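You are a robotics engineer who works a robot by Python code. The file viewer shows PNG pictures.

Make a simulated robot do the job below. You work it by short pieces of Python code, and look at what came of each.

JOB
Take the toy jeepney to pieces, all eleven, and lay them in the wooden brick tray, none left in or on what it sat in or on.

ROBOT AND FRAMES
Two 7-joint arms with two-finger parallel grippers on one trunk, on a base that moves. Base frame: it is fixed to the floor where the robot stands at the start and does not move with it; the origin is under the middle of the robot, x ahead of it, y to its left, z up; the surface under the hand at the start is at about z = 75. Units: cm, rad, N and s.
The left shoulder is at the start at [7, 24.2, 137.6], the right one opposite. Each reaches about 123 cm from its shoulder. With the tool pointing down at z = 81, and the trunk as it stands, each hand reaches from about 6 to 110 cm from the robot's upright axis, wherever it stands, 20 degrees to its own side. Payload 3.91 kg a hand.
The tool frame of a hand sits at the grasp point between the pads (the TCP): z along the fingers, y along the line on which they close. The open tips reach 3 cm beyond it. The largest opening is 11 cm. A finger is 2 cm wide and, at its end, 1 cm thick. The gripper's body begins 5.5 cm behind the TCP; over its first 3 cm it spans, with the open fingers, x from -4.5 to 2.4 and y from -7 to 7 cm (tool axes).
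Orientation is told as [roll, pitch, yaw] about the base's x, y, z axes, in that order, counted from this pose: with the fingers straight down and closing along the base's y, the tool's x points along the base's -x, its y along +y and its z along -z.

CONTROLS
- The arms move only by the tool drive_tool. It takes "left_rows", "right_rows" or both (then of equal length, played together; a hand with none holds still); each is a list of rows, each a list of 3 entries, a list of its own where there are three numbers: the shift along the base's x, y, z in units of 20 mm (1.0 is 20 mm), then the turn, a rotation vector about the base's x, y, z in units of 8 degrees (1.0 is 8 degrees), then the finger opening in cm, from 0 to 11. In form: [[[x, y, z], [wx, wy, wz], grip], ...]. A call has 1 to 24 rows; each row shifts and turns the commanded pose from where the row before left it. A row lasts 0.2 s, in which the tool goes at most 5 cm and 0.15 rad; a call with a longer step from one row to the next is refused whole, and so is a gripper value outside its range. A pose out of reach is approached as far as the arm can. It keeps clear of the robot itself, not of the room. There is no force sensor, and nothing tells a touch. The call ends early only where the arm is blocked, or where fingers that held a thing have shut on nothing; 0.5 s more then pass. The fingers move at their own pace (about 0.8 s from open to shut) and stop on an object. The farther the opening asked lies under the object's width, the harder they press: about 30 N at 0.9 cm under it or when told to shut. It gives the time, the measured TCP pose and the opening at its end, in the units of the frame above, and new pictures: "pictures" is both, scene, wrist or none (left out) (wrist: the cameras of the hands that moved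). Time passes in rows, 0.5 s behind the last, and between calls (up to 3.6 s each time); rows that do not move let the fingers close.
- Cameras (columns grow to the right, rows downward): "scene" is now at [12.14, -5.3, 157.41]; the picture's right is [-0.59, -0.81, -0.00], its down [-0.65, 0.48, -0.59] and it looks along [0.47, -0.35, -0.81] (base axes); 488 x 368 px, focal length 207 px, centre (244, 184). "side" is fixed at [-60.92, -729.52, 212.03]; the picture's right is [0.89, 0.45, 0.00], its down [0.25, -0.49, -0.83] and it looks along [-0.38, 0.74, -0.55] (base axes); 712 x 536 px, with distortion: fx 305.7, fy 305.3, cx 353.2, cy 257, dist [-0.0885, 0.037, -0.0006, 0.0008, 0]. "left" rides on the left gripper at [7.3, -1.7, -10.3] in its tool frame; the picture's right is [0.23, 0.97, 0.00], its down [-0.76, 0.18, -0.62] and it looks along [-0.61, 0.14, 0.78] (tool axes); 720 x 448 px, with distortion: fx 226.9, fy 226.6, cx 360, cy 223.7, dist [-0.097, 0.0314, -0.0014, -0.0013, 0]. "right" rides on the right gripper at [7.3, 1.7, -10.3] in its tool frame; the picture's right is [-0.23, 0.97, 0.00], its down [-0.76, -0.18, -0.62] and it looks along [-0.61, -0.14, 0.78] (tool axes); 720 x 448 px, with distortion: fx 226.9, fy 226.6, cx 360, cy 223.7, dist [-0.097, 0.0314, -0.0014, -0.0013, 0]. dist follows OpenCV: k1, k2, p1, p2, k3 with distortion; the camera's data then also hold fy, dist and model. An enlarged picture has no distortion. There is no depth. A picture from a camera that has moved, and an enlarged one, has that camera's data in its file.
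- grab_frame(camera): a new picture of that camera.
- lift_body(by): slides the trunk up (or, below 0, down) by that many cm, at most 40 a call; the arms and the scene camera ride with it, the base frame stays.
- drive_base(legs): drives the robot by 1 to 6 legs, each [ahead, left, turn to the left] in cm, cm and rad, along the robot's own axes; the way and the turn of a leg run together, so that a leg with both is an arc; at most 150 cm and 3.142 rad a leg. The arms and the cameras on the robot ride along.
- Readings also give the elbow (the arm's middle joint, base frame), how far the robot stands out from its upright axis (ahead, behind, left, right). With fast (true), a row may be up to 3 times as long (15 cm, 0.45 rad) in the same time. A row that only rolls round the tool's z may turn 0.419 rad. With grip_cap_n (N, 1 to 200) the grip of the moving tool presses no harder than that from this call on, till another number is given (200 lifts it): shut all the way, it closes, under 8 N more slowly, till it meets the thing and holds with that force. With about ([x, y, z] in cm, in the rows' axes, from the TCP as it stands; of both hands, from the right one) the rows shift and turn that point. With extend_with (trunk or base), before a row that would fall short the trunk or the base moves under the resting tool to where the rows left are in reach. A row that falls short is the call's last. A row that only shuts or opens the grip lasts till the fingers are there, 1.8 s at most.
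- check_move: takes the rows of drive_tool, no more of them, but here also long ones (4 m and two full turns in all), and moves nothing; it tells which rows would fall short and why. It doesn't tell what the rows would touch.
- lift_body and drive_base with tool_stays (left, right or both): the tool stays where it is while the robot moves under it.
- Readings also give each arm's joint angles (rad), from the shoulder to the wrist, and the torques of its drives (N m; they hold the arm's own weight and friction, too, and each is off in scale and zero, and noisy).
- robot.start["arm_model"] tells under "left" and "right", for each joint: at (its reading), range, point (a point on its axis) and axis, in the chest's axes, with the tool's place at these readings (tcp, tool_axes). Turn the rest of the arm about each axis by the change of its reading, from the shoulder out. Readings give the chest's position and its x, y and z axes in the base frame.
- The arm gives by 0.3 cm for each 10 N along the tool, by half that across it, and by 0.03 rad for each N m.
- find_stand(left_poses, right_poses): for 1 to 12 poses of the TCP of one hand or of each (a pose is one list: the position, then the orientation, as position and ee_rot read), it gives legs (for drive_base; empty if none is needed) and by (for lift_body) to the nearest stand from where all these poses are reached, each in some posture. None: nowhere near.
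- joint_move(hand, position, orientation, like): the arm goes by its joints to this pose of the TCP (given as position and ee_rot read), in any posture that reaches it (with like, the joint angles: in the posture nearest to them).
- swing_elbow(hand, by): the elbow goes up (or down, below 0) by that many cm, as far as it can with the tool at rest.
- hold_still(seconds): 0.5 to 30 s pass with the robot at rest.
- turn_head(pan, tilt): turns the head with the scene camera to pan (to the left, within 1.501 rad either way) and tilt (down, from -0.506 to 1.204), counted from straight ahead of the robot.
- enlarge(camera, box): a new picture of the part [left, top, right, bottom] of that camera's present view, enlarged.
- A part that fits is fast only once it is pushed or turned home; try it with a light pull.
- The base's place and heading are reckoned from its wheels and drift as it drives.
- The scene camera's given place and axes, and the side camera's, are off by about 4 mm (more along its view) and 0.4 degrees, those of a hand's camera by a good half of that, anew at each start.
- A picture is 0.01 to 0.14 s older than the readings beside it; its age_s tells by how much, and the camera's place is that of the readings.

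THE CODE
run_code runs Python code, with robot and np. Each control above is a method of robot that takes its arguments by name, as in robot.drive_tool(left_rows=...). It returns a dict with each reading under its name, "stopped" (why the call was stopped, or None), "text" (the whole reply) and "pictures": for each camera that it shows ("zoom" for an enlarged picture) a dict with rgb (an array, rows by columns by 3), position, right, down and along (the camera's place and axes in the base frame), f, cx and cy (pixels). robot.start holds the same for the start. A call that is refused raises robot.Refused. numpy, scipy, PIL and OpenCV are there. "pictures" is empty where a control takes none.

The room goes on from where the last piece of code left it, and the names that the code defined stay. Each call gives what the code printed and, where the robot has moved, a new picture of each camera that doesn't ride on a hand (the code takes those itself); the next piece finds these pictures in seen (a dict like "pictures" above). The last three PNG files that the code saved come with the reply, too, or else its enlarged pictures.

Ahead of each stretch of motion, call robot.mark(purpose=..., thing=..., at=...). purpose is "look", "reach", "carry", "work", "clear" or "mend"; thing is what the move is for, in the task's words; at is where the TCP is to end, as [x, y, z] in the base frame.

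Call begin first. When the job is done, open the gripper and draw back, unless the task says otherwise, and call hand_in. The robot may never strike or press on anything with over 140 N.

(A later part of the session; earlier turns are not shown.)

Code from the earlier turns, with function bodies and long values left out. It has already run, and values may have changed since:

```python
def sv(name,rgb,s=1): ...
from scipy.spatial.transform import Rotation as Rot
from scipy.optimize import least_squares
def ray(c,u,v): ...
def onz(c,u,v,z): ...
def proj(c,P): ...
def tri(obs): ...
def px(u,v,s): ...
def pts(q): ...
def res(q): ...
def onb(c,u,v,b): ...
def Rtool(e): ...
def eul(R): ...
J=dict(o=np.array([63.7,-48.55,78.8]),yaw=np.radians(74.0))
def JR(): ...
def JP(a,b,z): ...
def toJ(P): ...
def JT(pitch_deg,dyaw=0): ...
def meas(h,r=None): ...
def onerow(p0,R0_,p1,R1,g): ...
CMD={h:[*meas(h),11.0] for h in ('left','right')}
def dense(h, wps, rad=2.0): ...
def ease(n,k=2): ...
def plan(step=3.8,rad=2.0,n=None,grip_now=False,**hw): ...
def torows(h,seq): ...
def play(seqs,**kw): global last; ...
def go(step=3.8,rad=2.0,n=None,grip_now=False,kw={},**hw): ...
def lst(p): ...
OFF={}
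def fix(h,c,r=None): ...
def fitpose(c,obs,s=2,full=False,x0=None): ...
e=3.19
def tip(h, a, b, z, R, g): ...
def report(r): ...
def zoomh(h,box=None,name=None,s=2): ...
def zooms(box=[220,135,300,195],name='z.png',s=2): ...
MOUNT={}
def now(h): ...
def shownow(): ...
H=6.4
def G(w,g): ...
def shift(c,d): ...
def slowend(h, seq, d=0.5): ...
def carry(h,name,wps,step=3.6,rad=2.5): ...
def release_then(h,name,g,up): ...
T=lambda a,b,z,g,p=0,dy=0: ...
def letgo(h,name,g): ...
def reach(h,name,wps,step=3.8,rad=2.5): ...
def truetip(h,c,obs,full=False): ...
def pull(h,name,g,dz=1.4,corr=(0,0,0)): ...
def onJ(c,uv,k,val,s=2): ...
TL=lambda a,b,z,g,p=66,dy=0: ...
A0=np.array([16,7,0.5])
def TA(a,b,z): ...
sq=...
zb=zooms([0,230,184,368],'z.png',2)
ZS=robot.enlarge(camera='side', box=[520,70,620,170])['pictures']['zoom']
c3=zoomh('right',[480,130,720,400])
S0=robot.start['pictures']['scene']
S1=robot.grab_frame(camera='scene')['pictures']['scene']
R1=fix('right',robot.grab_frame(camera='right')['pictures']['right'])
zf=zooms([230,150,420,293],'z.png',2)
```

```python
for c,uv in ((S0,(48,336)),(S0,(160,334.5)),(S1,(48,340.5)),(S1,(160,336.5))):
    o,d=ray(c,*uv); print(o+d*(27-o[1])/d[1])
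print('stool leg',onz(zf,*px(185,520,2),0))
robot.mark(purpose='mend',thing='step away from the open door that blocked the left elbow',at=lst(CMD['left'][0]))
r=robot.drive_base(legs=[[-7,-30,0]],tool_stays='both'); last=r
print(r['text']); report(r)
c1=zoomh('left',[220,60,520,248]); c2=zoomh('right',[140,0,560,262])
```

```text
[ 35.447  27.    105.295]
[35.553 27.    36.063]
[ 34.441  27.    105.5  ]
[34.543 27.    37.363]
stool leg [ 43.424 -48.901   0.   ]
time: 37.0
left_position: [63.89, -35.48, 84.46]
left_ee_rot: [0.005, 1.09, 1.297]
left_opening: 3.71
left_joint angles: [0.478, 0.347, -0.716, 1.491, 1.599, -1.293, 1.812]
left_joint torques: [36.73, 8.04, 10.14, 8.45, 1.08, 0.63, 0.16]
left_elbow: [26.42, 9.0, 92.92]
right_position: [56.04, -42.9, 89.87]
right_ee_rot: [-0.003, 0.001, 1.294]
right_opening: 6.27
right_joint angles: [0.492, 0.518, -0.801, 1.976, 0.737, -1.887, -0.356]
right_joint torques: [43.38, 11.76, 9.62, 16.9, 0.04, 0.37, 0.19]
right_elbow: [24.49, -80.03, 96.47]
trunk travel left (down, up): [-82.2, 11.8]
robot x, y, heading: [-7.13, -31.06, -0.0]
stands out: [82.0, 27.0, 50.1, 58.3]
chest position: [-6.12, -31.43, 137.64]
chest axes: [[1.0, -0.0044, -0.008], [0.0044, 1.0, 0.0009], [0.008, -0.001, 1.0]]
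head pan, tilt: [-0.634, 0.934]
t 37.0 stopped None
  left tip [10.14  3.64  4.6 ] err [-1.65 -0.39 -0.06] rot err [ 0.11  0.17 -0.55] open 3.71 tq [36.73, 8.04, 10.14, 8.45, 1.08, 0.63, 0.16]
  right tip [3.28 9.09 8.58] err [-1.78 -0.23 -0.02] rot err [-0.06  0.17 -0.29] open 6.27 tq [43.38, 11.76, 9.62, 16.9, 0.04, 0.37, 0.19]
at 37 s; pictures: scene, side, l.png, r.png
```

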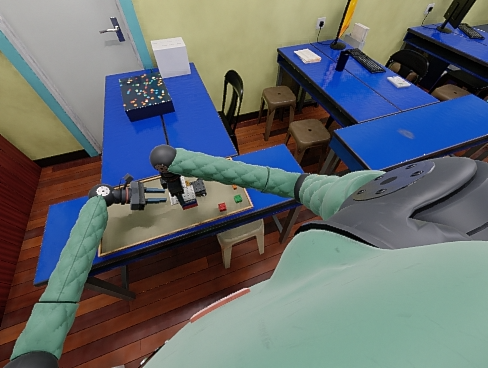

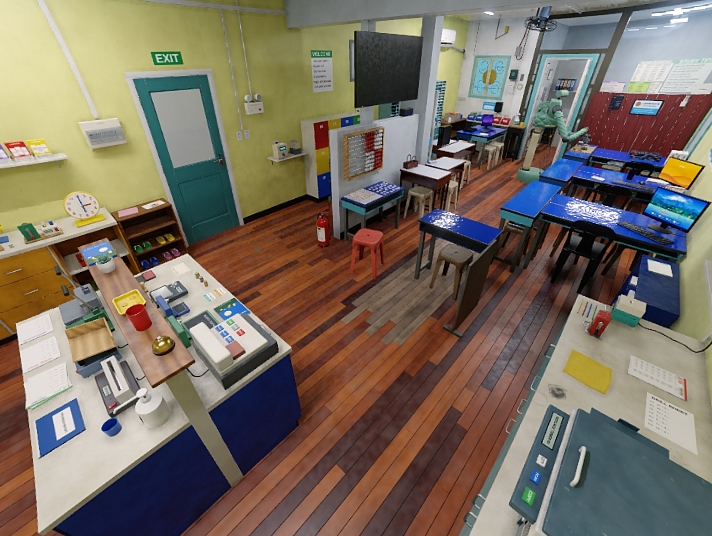

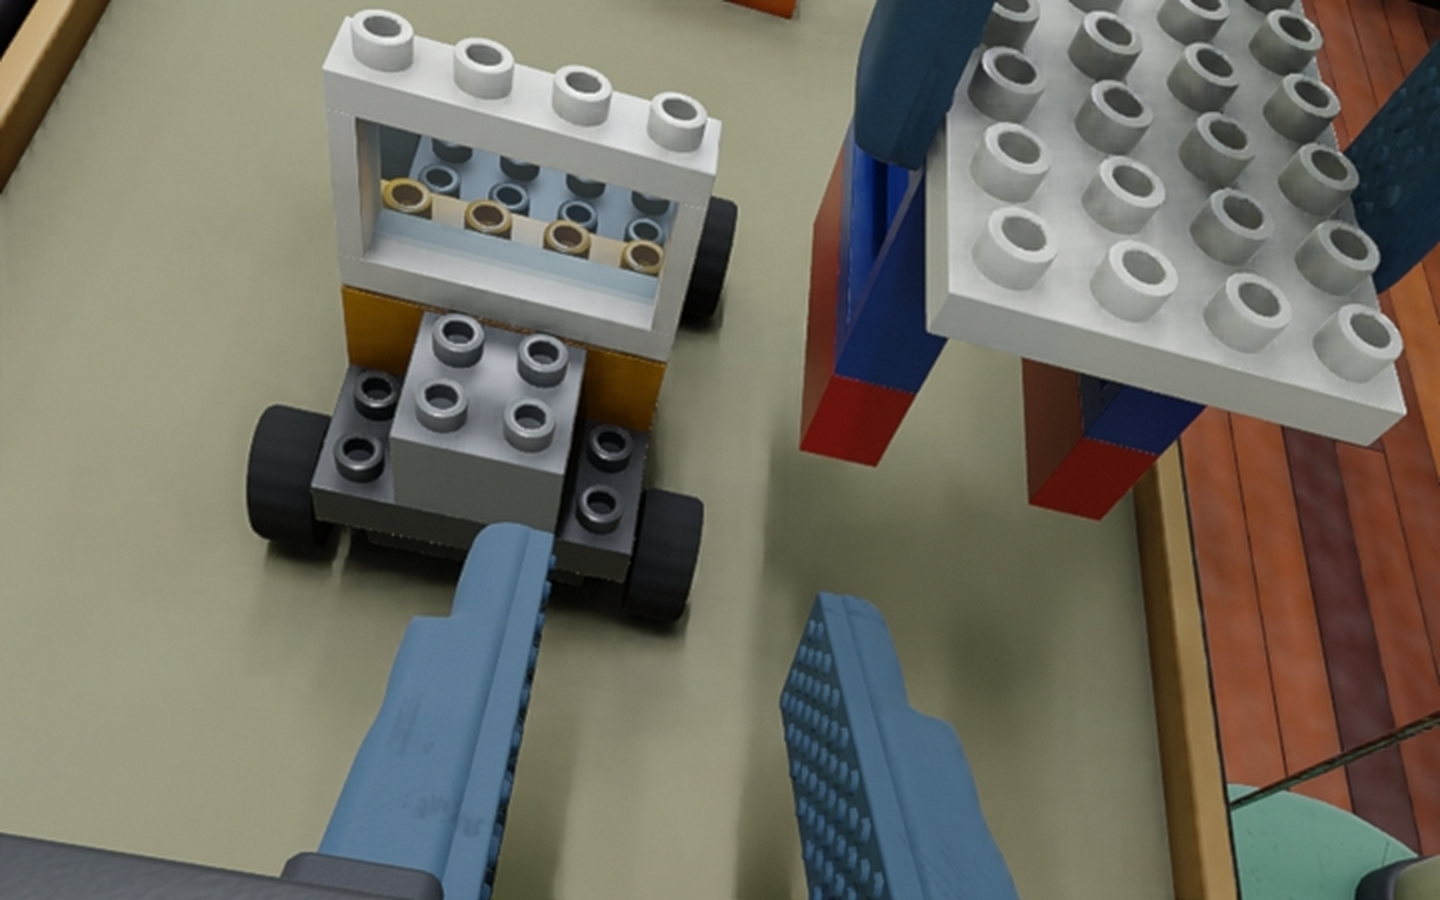

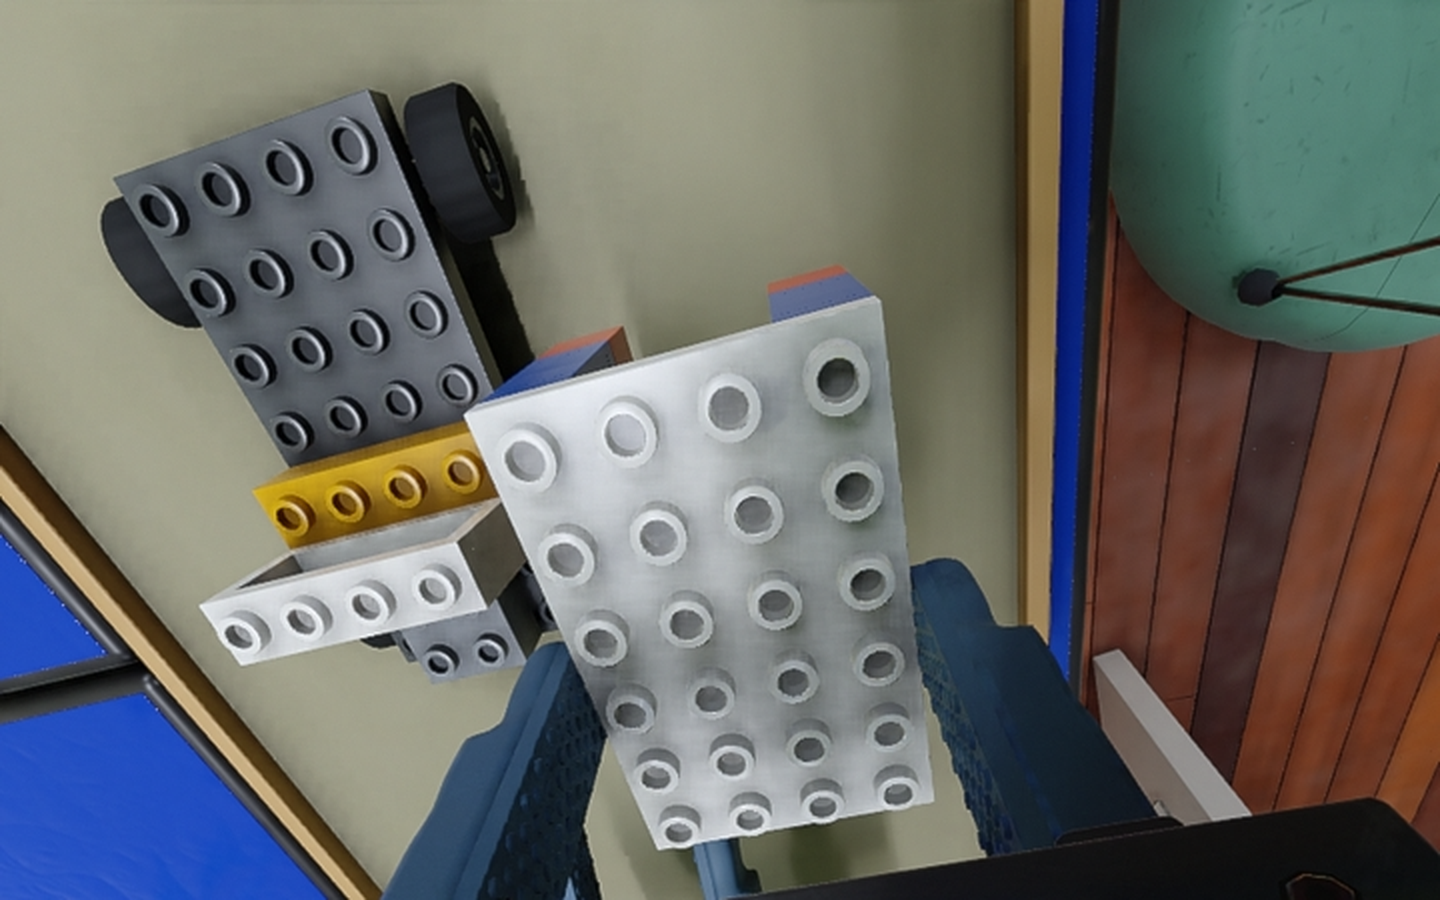

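```python
for h in ('left','right'): CMD[h]=[*meas(h),CMD[h][2]]
CMD['left'][2]=3.7
oL=[((e,-e,5.76),(323,68)),((e,e,5.76),(718,173)),((1.61,e,5.76),(721,121)),((1.61,-e,5.76),(346,16)),((e,-e,1.92),(341,284)),((e,e,1.92),(668,363)),((e,-e,0),(348,365)),((e,e,0),(651,432)),((6.39,-e,0),(310,488)),((6.39,e,0),(632,556)),((6.39,-1.59,1.92),(389,438)),((6.39,1.59,1.92),(566,476))]
oR=[((-6.39,-e,0),(113,179)),((-6.39,e,0),(367,89)),((0.01,-e,1.92),(252,490)),((1.61,-e,5.76),(199,606)),((e,-e,5.76),(240,666)),((1.61,e,5.76),(457,542)),((e,e,5.76),(487,609)),((6.39,1.59,1.92),(525,664))]
dl=fitpose(c1,oL); fitpose(c1,oL,full=True); dr=fitpose(c2,oR); fitpose(c2,oR,full=True)
oA=[((0,-e,0),(799,450)),((0,-1.61,0),(876,467)),((0,1.61,0),(1028,504)),((0,e,0),(1100,521)),((0,-e,1.92),(835,375)),((0,-1.61,1.92),(915,394)),((e,-e,H),(947,296)),((e,e,H),(1407,414)),((e,-e,5.76),(927,331)),((e,e,5.76),(1369,446))]
da=fitpose(c1,oA,full=True,x0=np.array([4.5,9,2.6,0,0,0]))
print('right cmd tip raw J',toJ(CMD['right'][0]+3*CMD['right'][1][:,2]))
AM=robot.start['arm_model']
def fk(h,q,r=None):
    r=r or last; m=AM[h]; C=np.array(r['chest axes']).T; c=np.array(r['chest position'])
    R=np.eye(3); t=np.zeros(3); P=[]
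    for i in range(7):
        p=np.array(m['point'][i]); P.append(C@(R@p+t)+c)
        Ri=Rot.from_rotvec(np.array(m['axis'][i])*(q[i]-m['at'][i])).as_matrix(); t=R@(p-Ri@p)+t; R=R@Ri
    return C@(R@np.array(m['tcp'])+t)+c, C@R@np.array(m['tool_axes']).T, P
def track(h,wps):
    q=np.array(last[h+'_joint angles'],float)
    for w in wps:
        q0=q.copy()
        def f(x):
            p,R,P=fk(h,x); return np.r_[p-w[0],30*Rot.from_matrix(R@w[1].T).as_rotvec(),0.3*(x-q0)]
        q=least_squares(f,q).x; E=fk(h,q)[2][3]; print('  q',q.round(2),'elbow',E.round(1),'to door',np.linalg.norm(E[:2]-[31,26.3]).round(1))
print(fk('left',last['left_joint angles'])[0],fk('left',last['left_joint angles'])[2][3])
track('left',[TL(18,5.2,2,3),TL(15,10,-2.3,3),TL(18,10,-1,3),TL(15,-4.4,-2.3,3),TL(2.4,0,4,8,25),TL(3,11,-1,8,25),TL(22,0,-1,8,25)])
```

```text
dJ [-0.424 -0.028  0.267  0.128] rms 1.91
  dJ [-0.353 -0.02   0.147  0.074  0.153 -1.724] rms 1.71
  dJ [-0.449 -0.408 -0.506 -0.34 ] rms 1.72
  dJ [-0.414 -0.266 -0.265  0.36  -0.299 -1.917] rms 0.82
  dJ [ 4.442  8.968  2.443 -0.244  0.161  0.339] rms 0.85
right cmd tip raw J [3.356 8.897 8.07 ]
[ 63.13  -34.994  85.215] [26.28   9.353 92.896]
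  q [ 0.45  0.39 -0.65  1.4   1.7  -1.35  1.66] elbow [24.7 11.9 93. ] to door 15.8
  q [ 0.36  0.4  -0.67  1.45  1.67 -1.3   1.64] elbow [20.5 12.1 91. ] to door 17.6
  q [ 0.36  0.43 -0.65  1.46  1.7  -1.32  1.63] elbow [20.6 13.9 91.8] to door 16.2
  q [ 0.6   0.22 -0.68  1.03  1.69 -1.37  1.51] elbow [32.4  2.8 95.2] to door 23.6
  q [ 0.67  0.19 -0.95  1.48  0.99 -1.48  2.22] elbow [35.   0.5 96.8] to door 26.1
  q [ 0.52  0.31 -0.99  1.69  0.92 -1.43  2.29] elbow [27.7  6.6 92.8] to door 20.0
  q [ 0.64  0.39 -0.86  1.42  1.11 -1.44  1.97] elbow [32.4 11.4 97.9] to door 15.0
at 37 s; pictures: none, as the robot has not moved
```

```python
print('L chassis'); dl=fitpose(c1,oL[8:]+[((e,1.59,1.92),(587,351)),((e,-1.59,1.92),(425,313))])
print('L yellow'); fitpose(c1,oL[:6]); fitpose(c1,oL[:6],full=True)
print('R chassis'); dr=fitpose(c2,[oR[0],oR[1],oR[7],((6.39,-1.59,1.92),(432,685))])
print('R yellow'); fitpose(c2,oR[2:7]);fitpose(c2,oR[2:7],full=True)
c4=zoomh('left',[270,55,380,195]); c5=zoomh('right',[180,100,320,200]); zooms([175,172,215,212])
```

```text
L chassis
  dJ [-0.563 -0.069 -0.037  0.142] rms 0.39
L yellow
  dJ [-0.712 -0.052  0.112  0.115] rms 1.78
  dJ [-0.437 -0.084 -0.144  0.414 -0.138 -4.483] rms 0.32
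R chassis
  dJ [-0.379 -0.245 -0.263 -0.107] rms 0.56
R yellow
  dJ [-0.526 -0.347 -0.375  0.183] rms 1.69
  dJ [-0.207 -0.35  -0.437 -0.217 -0.715 -3.782] rms 0.33
at 37 s; pictures: l.png, r.png, z.png
```

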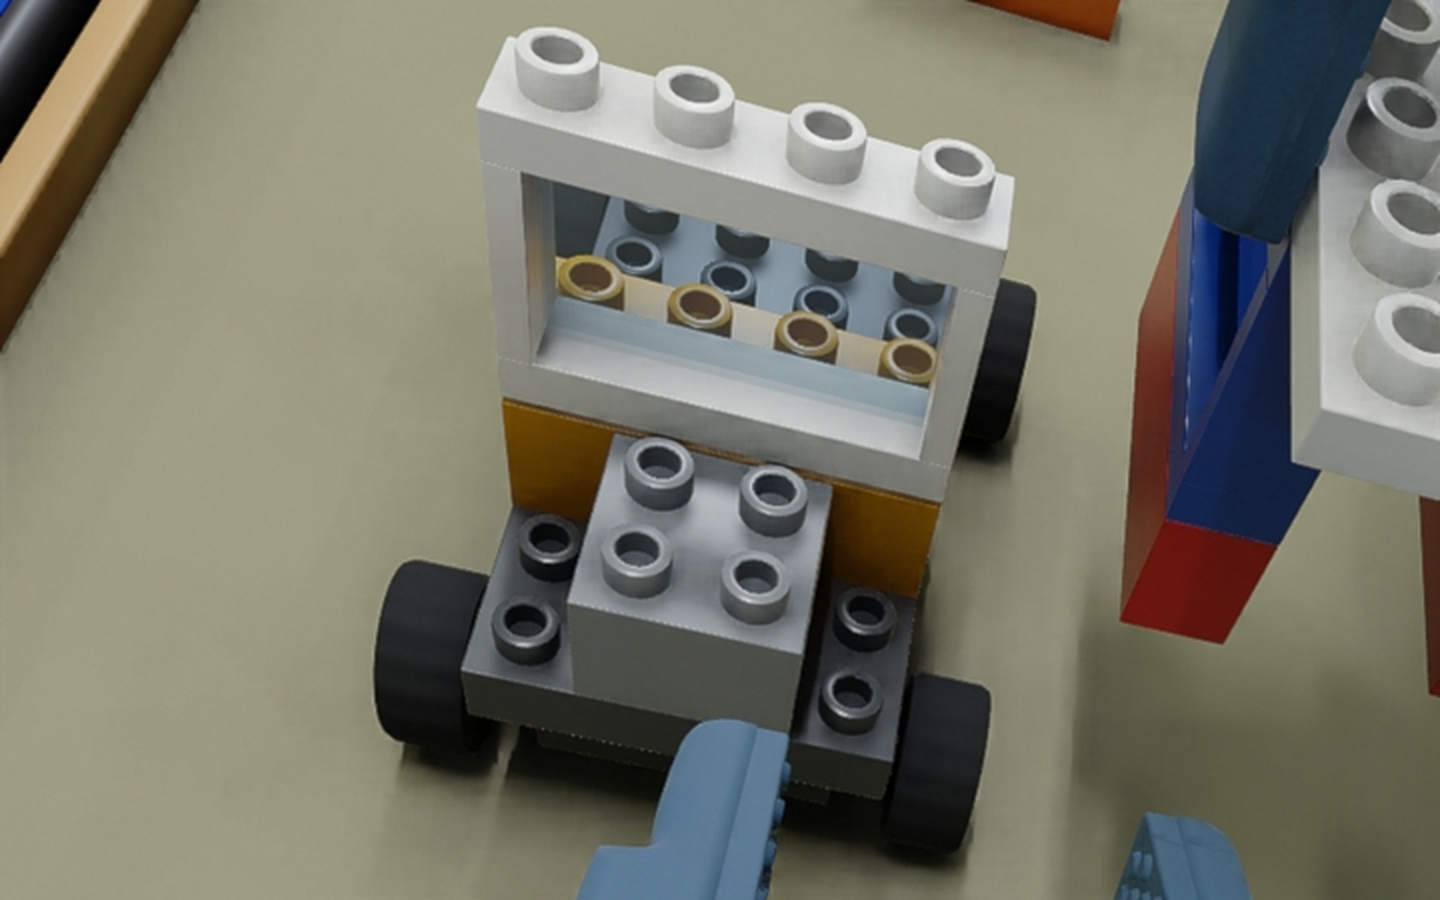

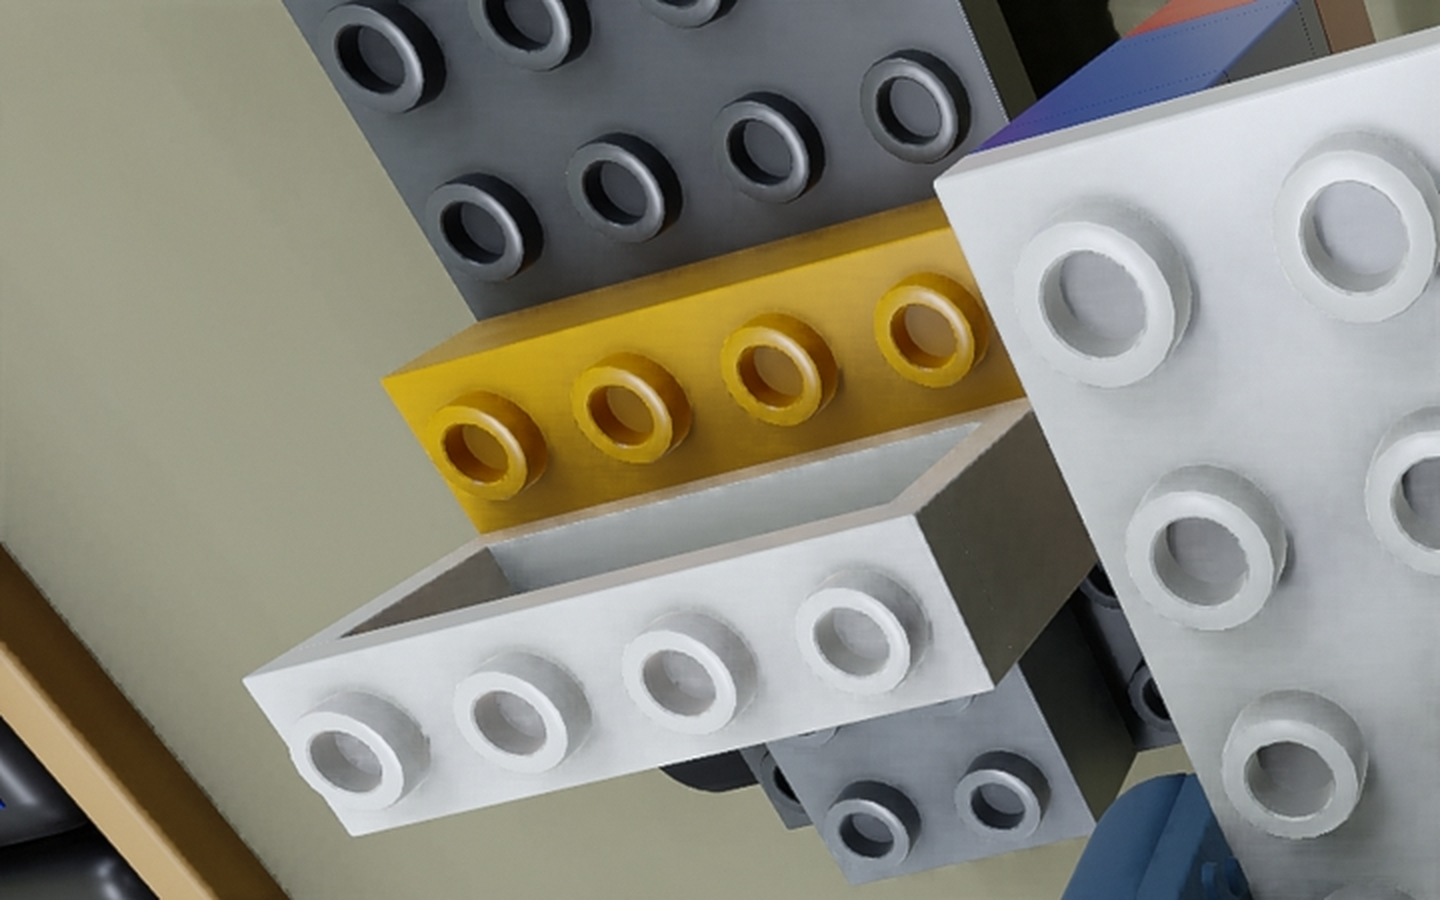

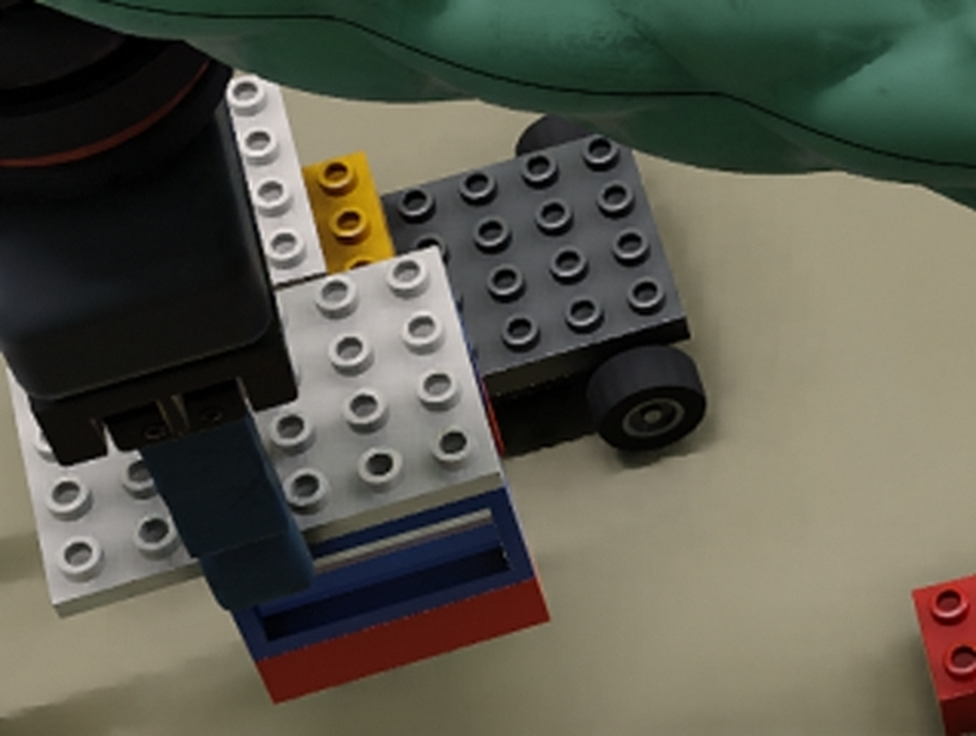

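```python
J['o']=JP(-0.47,-0.08,0)
HO=dict(left=np.array([-0.09,0.01,-0.04]),right=np.array([0.09,-0.17,-0.27]))
def TA(a,b,z): return T(a-1.25,b+0.1,z+5.87,5.2)
A0=np.array([16,3,0.5])
sq=plan(step=3.0,rad=2.5,left=[TL(A0[0]+2.2,A0[1]+2.4,A0[2]+1.6,3.2)],right=[TA(11,8.8,2.5),TA(*A0)])
robot.mark(purpose='carry',thing='jeepney roof with its windows and red bricks; left hand to the near red brick',at=lst(sq['right'][-1][0]))
r=play(sq); print(r['left_elbow'],r['right_elbow'])
zooms([120,165,200,225]); c1=zoomh('left',[220,60,520,248])
```

```text
t 39.6 stopped None
  left tip [18.15  5.78  2.11] err [-0.05  0.38 -0.  ] rot err [0.05 0.12 0.02] open 3.15 tq [31.8, 11.02, 9.31, 10.52, 1.01, 0.61, 0.36]
  right tip [15.06  3.31  6.39] err [0.32 0.22 0.02] rot err [-0.17  0.06 -0.11] open 6.27 tq [52.67, 5.57, 10.99, 17.78, 0.06, 0.46, 0.27]
[23.62, 12.62, 93.05] [34.44, -73.58, 100.01]
at 40 s; pictures: scene, side, z.png, l.png
```

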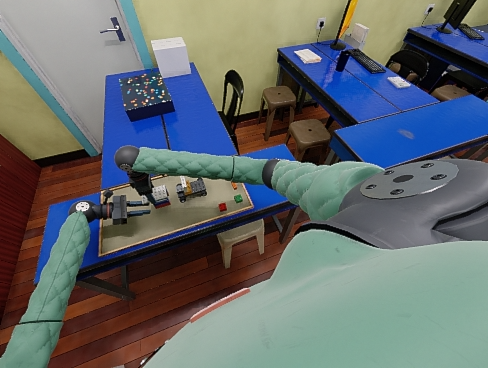

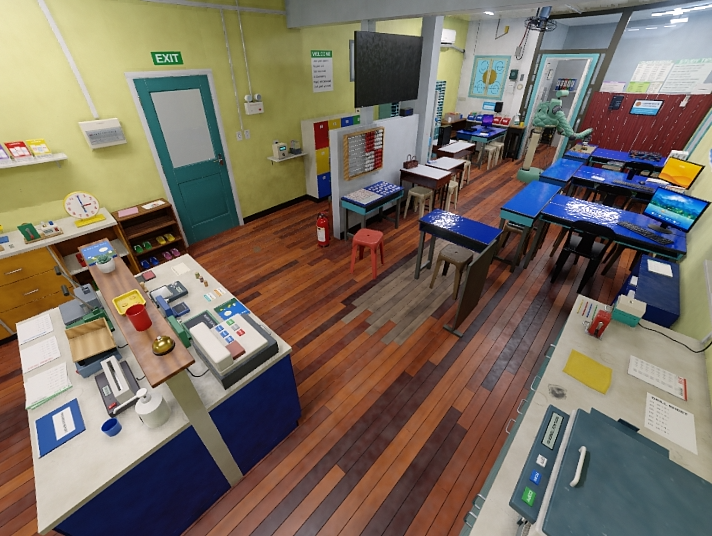

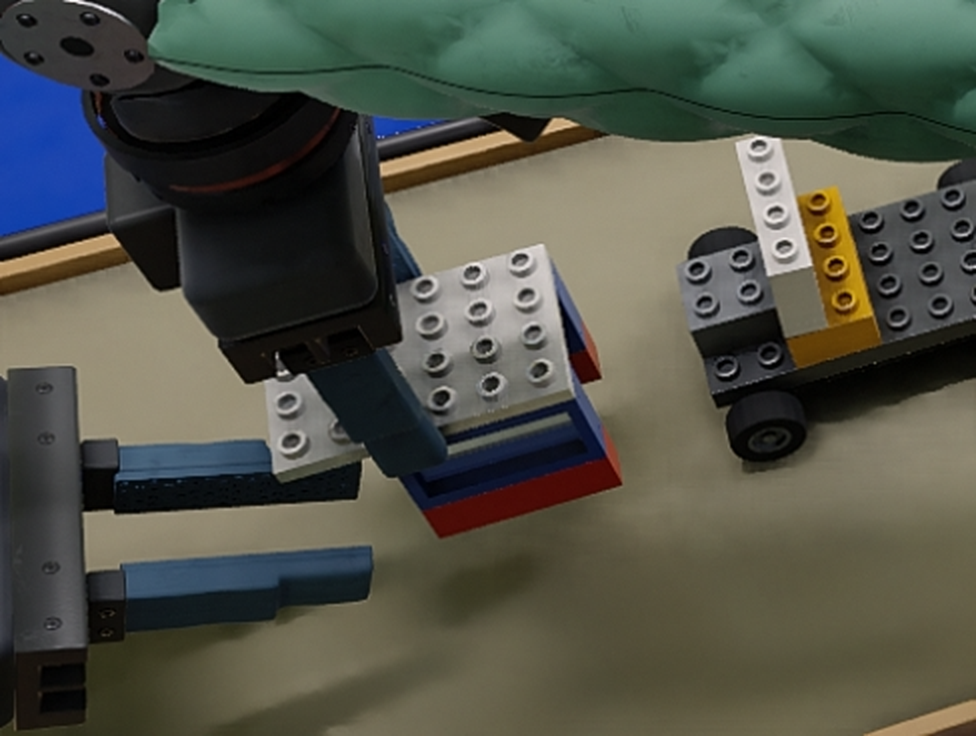

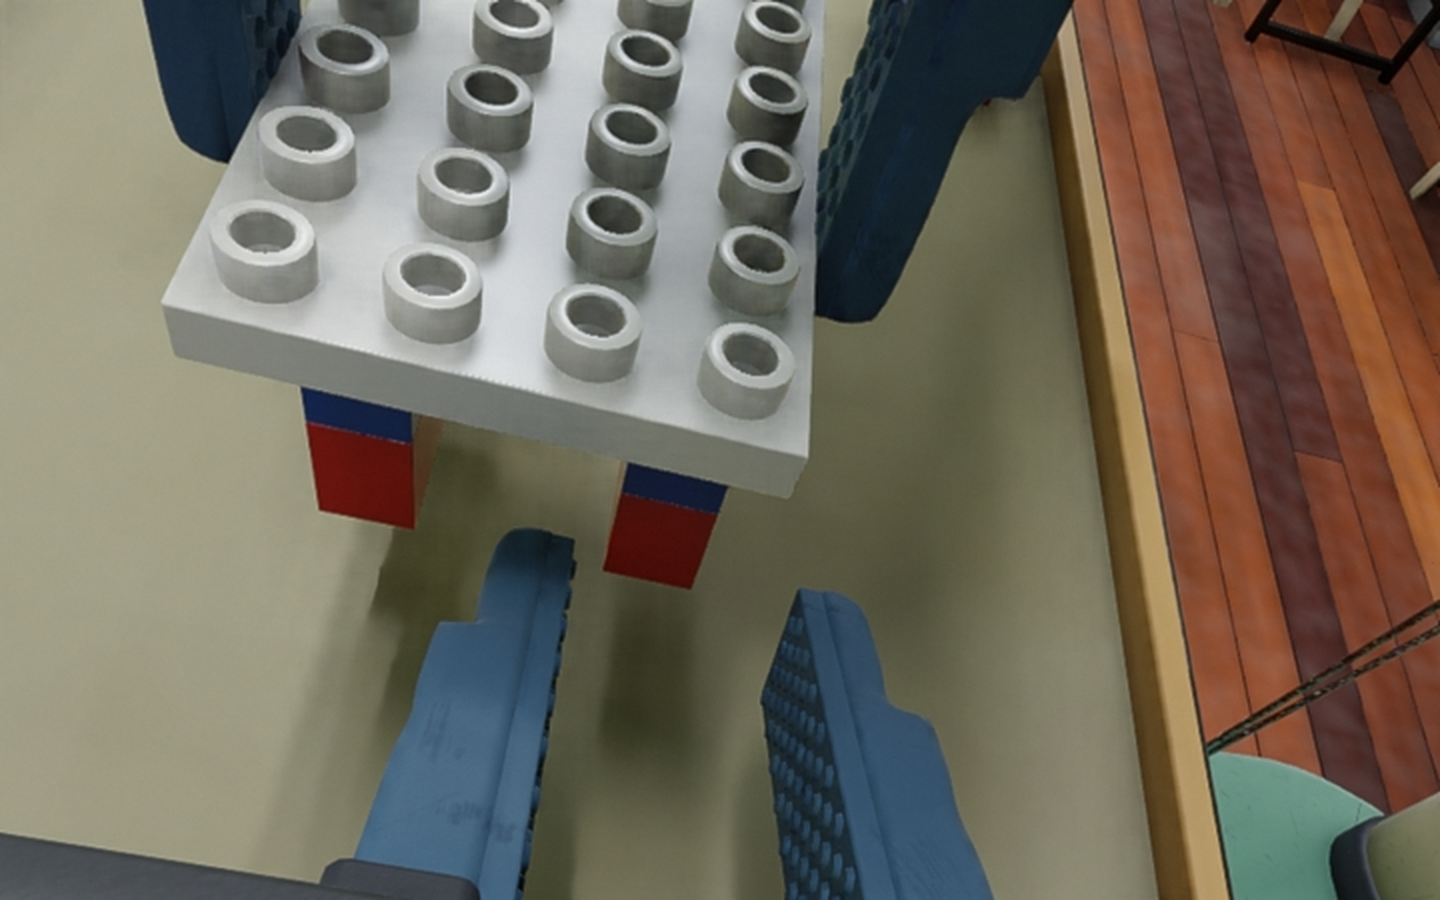

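```python
def reltip(h,c,obs,x0,full=False):
    d=fitpose(c,obs,full=full,x0=np.r_[x0,np.zeros(3 if full else 1)])
    R=Rot.from_matrix(np.array([c['right'],c['down'],c['along']]).T@MOUNT[h][1].T).as_matrix()
    p=c['position']-R@(MOUNT[h][0]+OFF[h])
    Rd=Rot.from_euler('xyz',[d[4],d[5],d[3]] if full else [0,0,d[3]],degrees=True)
    t=Rd.inv().apply(toJ(p+3*R[:,2])-d[:3]); print('  rel tip',t); return t
oA=[((0,-e,0),(319,510)),((0,-1.61,0),(415,529)),((0,1.61,0),(603,571)),((0,e,0),(692,590)),((0,-e,1.92),(306,421)),((0,-1.61,1.92),(412,444)),((0,1.61,1.92),(620,492)),((0,e,1.92),(718,514)),((e,-e,H),(161,303)),((e,e,H),(808,459)),((e,-e,5.76),(175,355)),((e,e,5.76),(790,498))]
t=reltip('left',c1,oA,A0); reltip('left',c1,oA,A0,True)
p,R=meas('left'); print('tips check',proj(c1,[p+R@np.array(v) for v in ((.947,-1.6,3),(.947,1.6,3),(-.947,1.6,3))])*2+.5)
def rel(h,d,g,R=None): 
    p,R0_,_=CMD[h]; R=R0_ if R is None else R
    return (p+3*R0_[:,2]+JR()@np.array(d,float)-3*R[:,2],R,g)
w=rel('left',np.array([-0.85,2.4,0.40])-t,2.7)
robot.mark(purpose='reach',thing='near red brick of the jeepney',at=lst(w[0]))
r=go(step=1.3,left=[w])
zooms([135,178,179,211]); c1=zoomh('left',[220,60,520,248])
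```

```text
dJ [15.94   3.089  0.408 -0.597] rms 0.93
  rel tip [2.162 2.641 1.836]
  dJ [15.928  3.102  0.427 -0.64   0.178  0.315] rms 0.77
  rel tip [2.162 2.636 1.821]
tips check [[579.98  547.186]
 [797.637 593.272]
 [760.767 699.476]]
t 40.8 stopped None
  left tip [15.15  5.48  0.74] err [-0.04  0.32  0.07] rot err [ 0.12  0.23 -0.08] open 2.85 tq [33.51, 11.9, 8.75, 11.38, 0.95, 0.91, 0.5]
  right tip [15.03  3.25  6.42] err [0.28 0.16 0.05] rot err [-0.17  0.06 -0.11] open 6.27 tq [52.85, 4.7, 10.73, 17.86, 0.07, 0.42, 0.22]
at 41 s; pictures: scene, side, z.png, l.png
```

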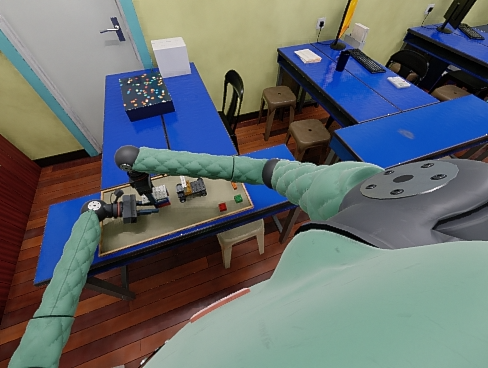

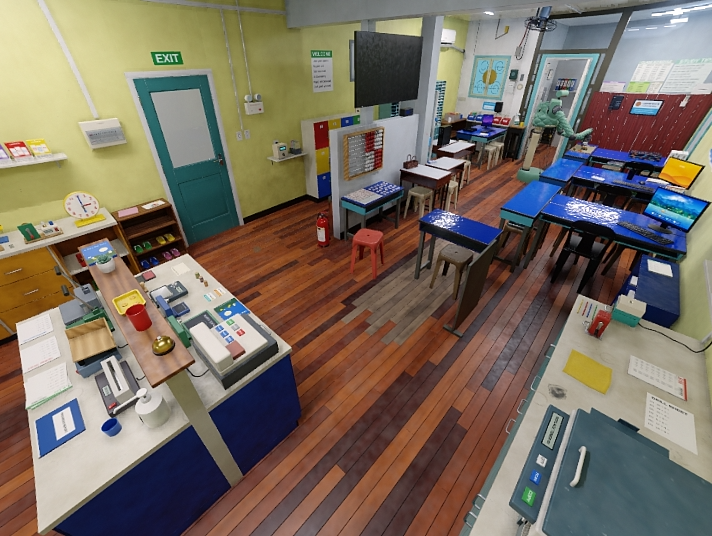

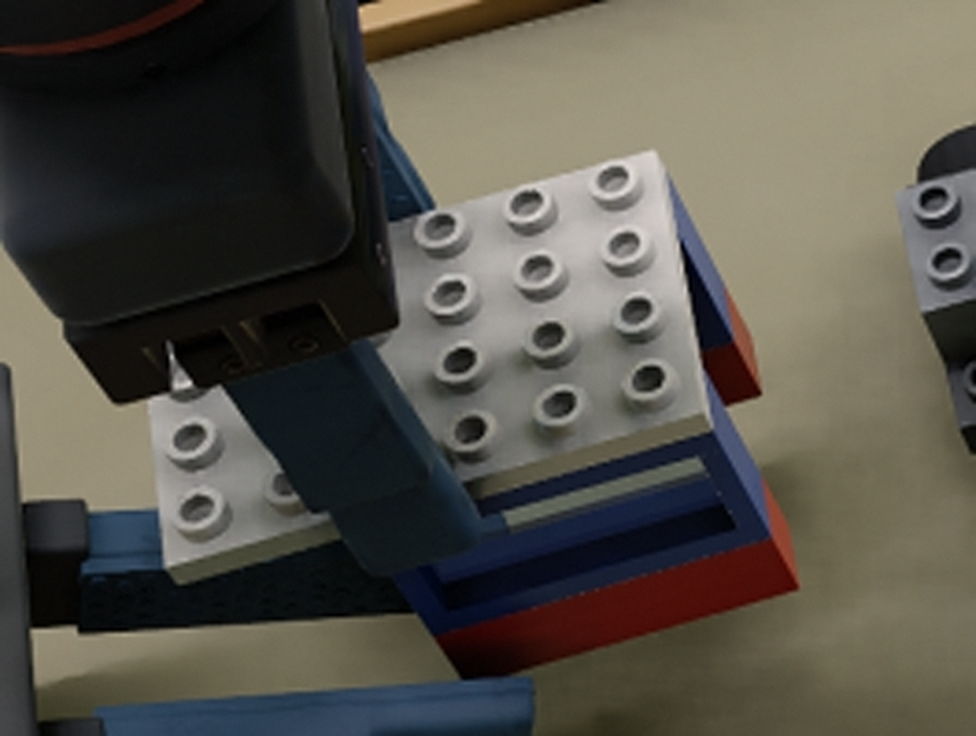

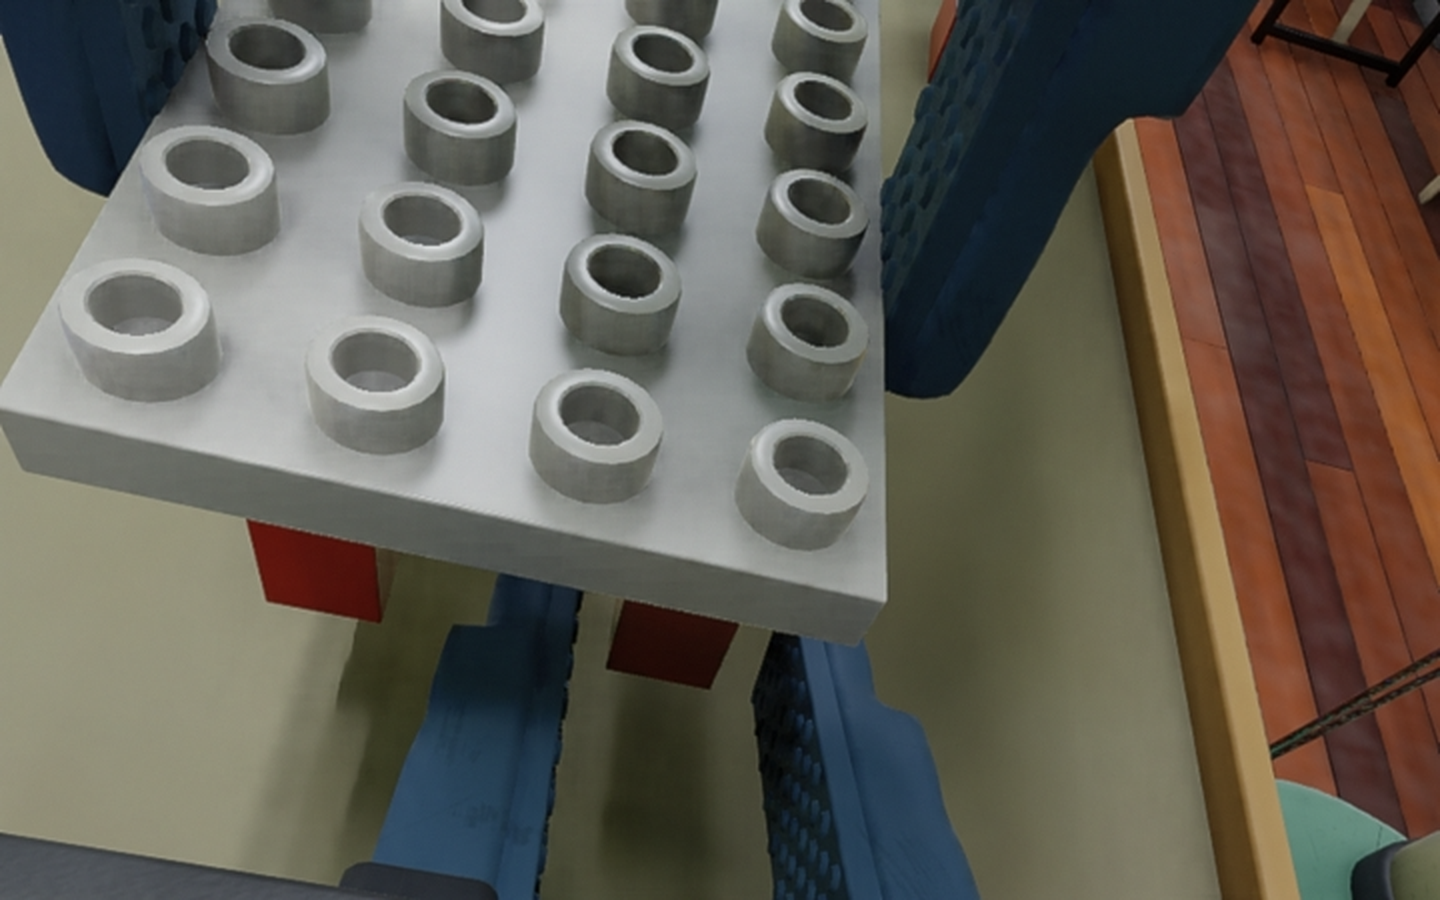

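```python
oA=[((0,-e,0),(267,601)),((0,-1.61,0),(381,623)),((0,1.61,0),(606,668)),((0,e,0),(710,689)),((e,e,H),(887,602)),((e,-e,5.76),(22,469)),((e,e,5.76),(860,646))]
t=reltip('left',c1,oA,A0)
def pulldir(h,name,g,d,corr=None):
    w=rel(h,corr if corr is not None else (0,0,0),g); D=JR()@np.array(d,float)
    robot.mark(purpose='work',thing='pull off the '+name,at=lst(w[0]+D))
    seq=([G(w,CMD[h][2]-0.35)] if corr is not None else [])+[w]+[(w[0]+D*u,w[1],g) for u in (0.0,0.12,0.3,0.5,0.75,1)]
    return play({h:seq})
print('cmd tip',toJ(CMD['left'][0]+3*CMD['left'][1][:,2])-HO['left'])
AC=toJ(CMD['left'][0]+3*CMD['left'][1][:,2])-HO['left']-t; print('assembly in left command frame',AC)
if abs(t[1]-2.4)<0.06 and t[2]-0.445*t[0]<0.87:
    r=pulldir('left','near red brick of the jeepney',0.0,(0.5,0,-1.3))
    zooms([135,178,179,211]); c1=zoomh('left',[220,60,520,248])
```

```text
dJ [15.963  3.015  0.442 -0.556] rms 1.28
  rel tip [-0.87  2.44  0.27]
cmd tip [15.188  5.159  0.664]
assembly in left command frame [16.058  2.719  0.394]
t 42.8 stopped None
  left tip [15.65  5.36 -0.81] err [-0.04  0.21 -0.17] rot err [-0.09 -0.05  0.16] open 1.49 tq [33.81, 11.06, 9.46, 9.91, 0.92, 0.38, 0.26]
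  right tip [14.92  3.03  6.3 ] err [ 0.17 -0.06 -0.07] rot err [-0.17  0.06 -0.11] open 6.27 tq [53.54, 4.36, 10.08, 16.9, 0.07, 0.24, 0.16]
at 43 s; pictures: scene, side, z.png, l.png
```

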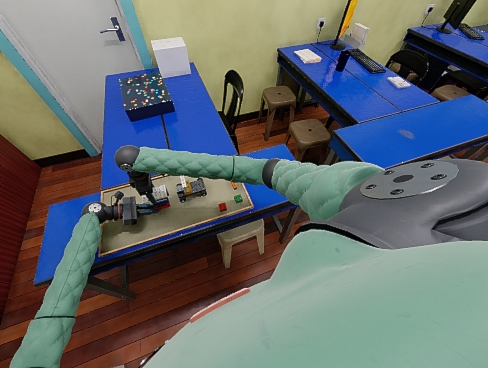

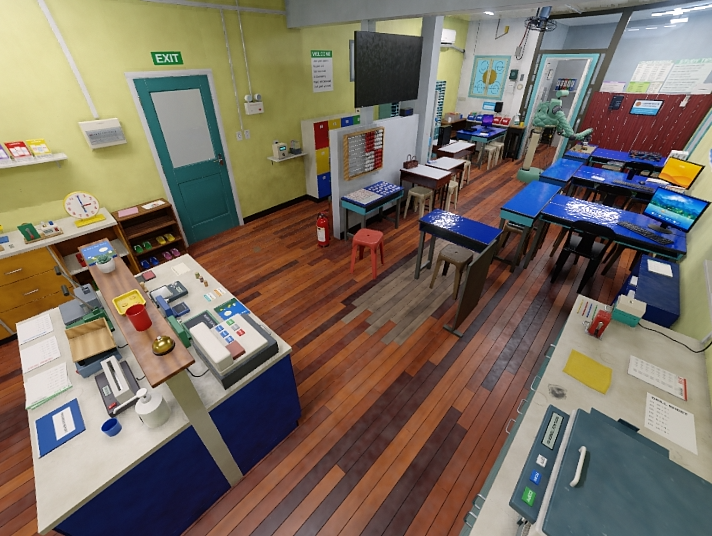

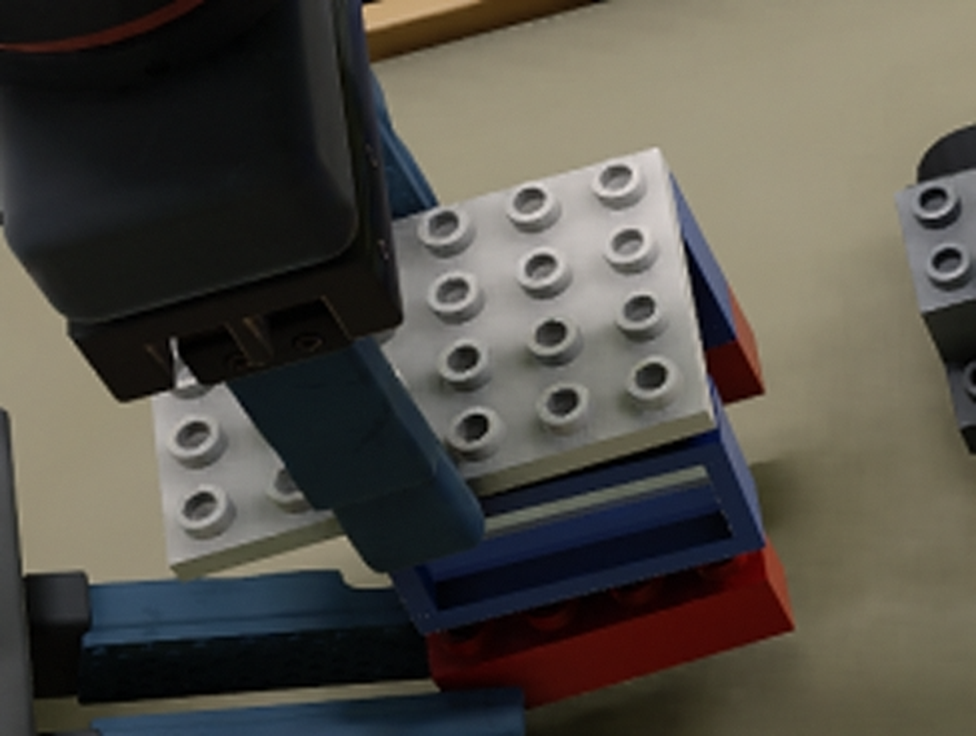

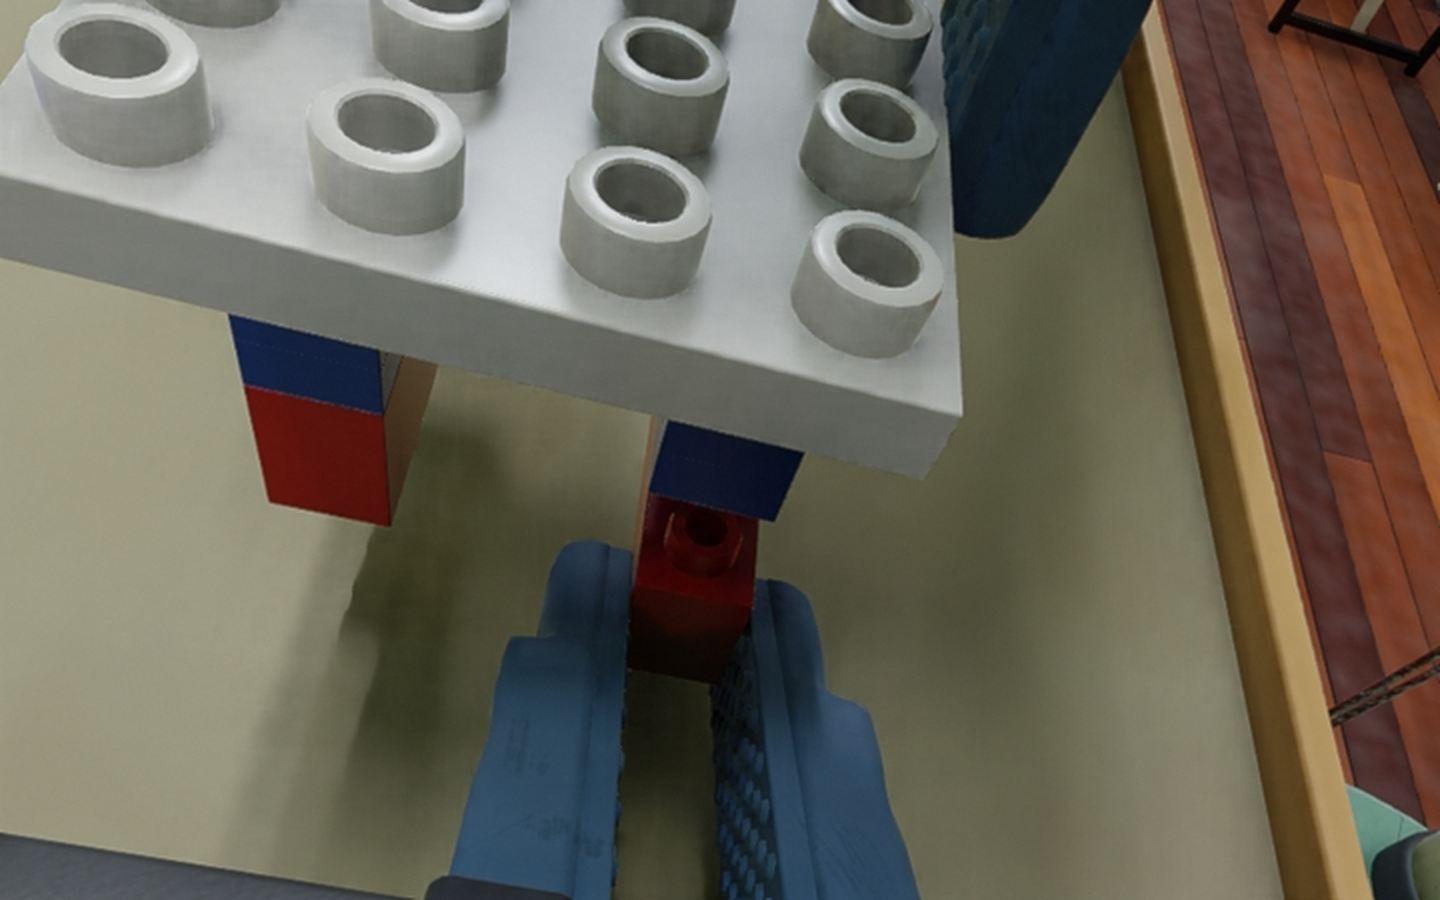

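```python
c2=zoomh('right',[320,50,440,125]); zs=zooms([150,192,176,212])
ZS=robot.enlarge(camera='side', box=[572,138,592,156])['pictures']['zoom']; sv('zs.png',ZS['rgb'],1.5)
d=fitpose(c1,[((0,-e,0),(269,502)),((0,-1.61,0),(390,526)),((0,-e,1.92),(245,386)),((0,-1.61,1.92),(384,414)),((e,e,H),(963,415)),((e,e,5.76),(923,479))],x0=np.r_[A0,0])
d1=fitpose(c1,[((0,1.61,1.92),(650,492)),((0,e,1.92),(776,521))],x0=np.r_[A0,0])
for uv in ((650,492),(776,521),(668,421),(804,452)): print(onJ(c1,uv,0,d[0])-d[:3])
d2=fitpose(c1,[((0,1.61,1.92),(637,583)),((0,e,1.92),(753,608)),((0,1.61,0),(628,668))],x0=np.r_[A0,0]); print(d2-d)
```

```text
dJ [15.831  2.892  0.293 -0.467] rms 0.72
  dJ [15.903  2.83   0.149 -0.436] rms 0.0
[0.    1.556 1.691]
[0.    3.154 1.678]
[0.    1.542 2.825]
[0.    3.126 2.838]
  dJ [15.893  3.084 -1.701  1.383] rms 2.37
[ 0.062  0.192 -1.994  1.851]
at 43 s; pictures: r.png, z.png, zs.png
```

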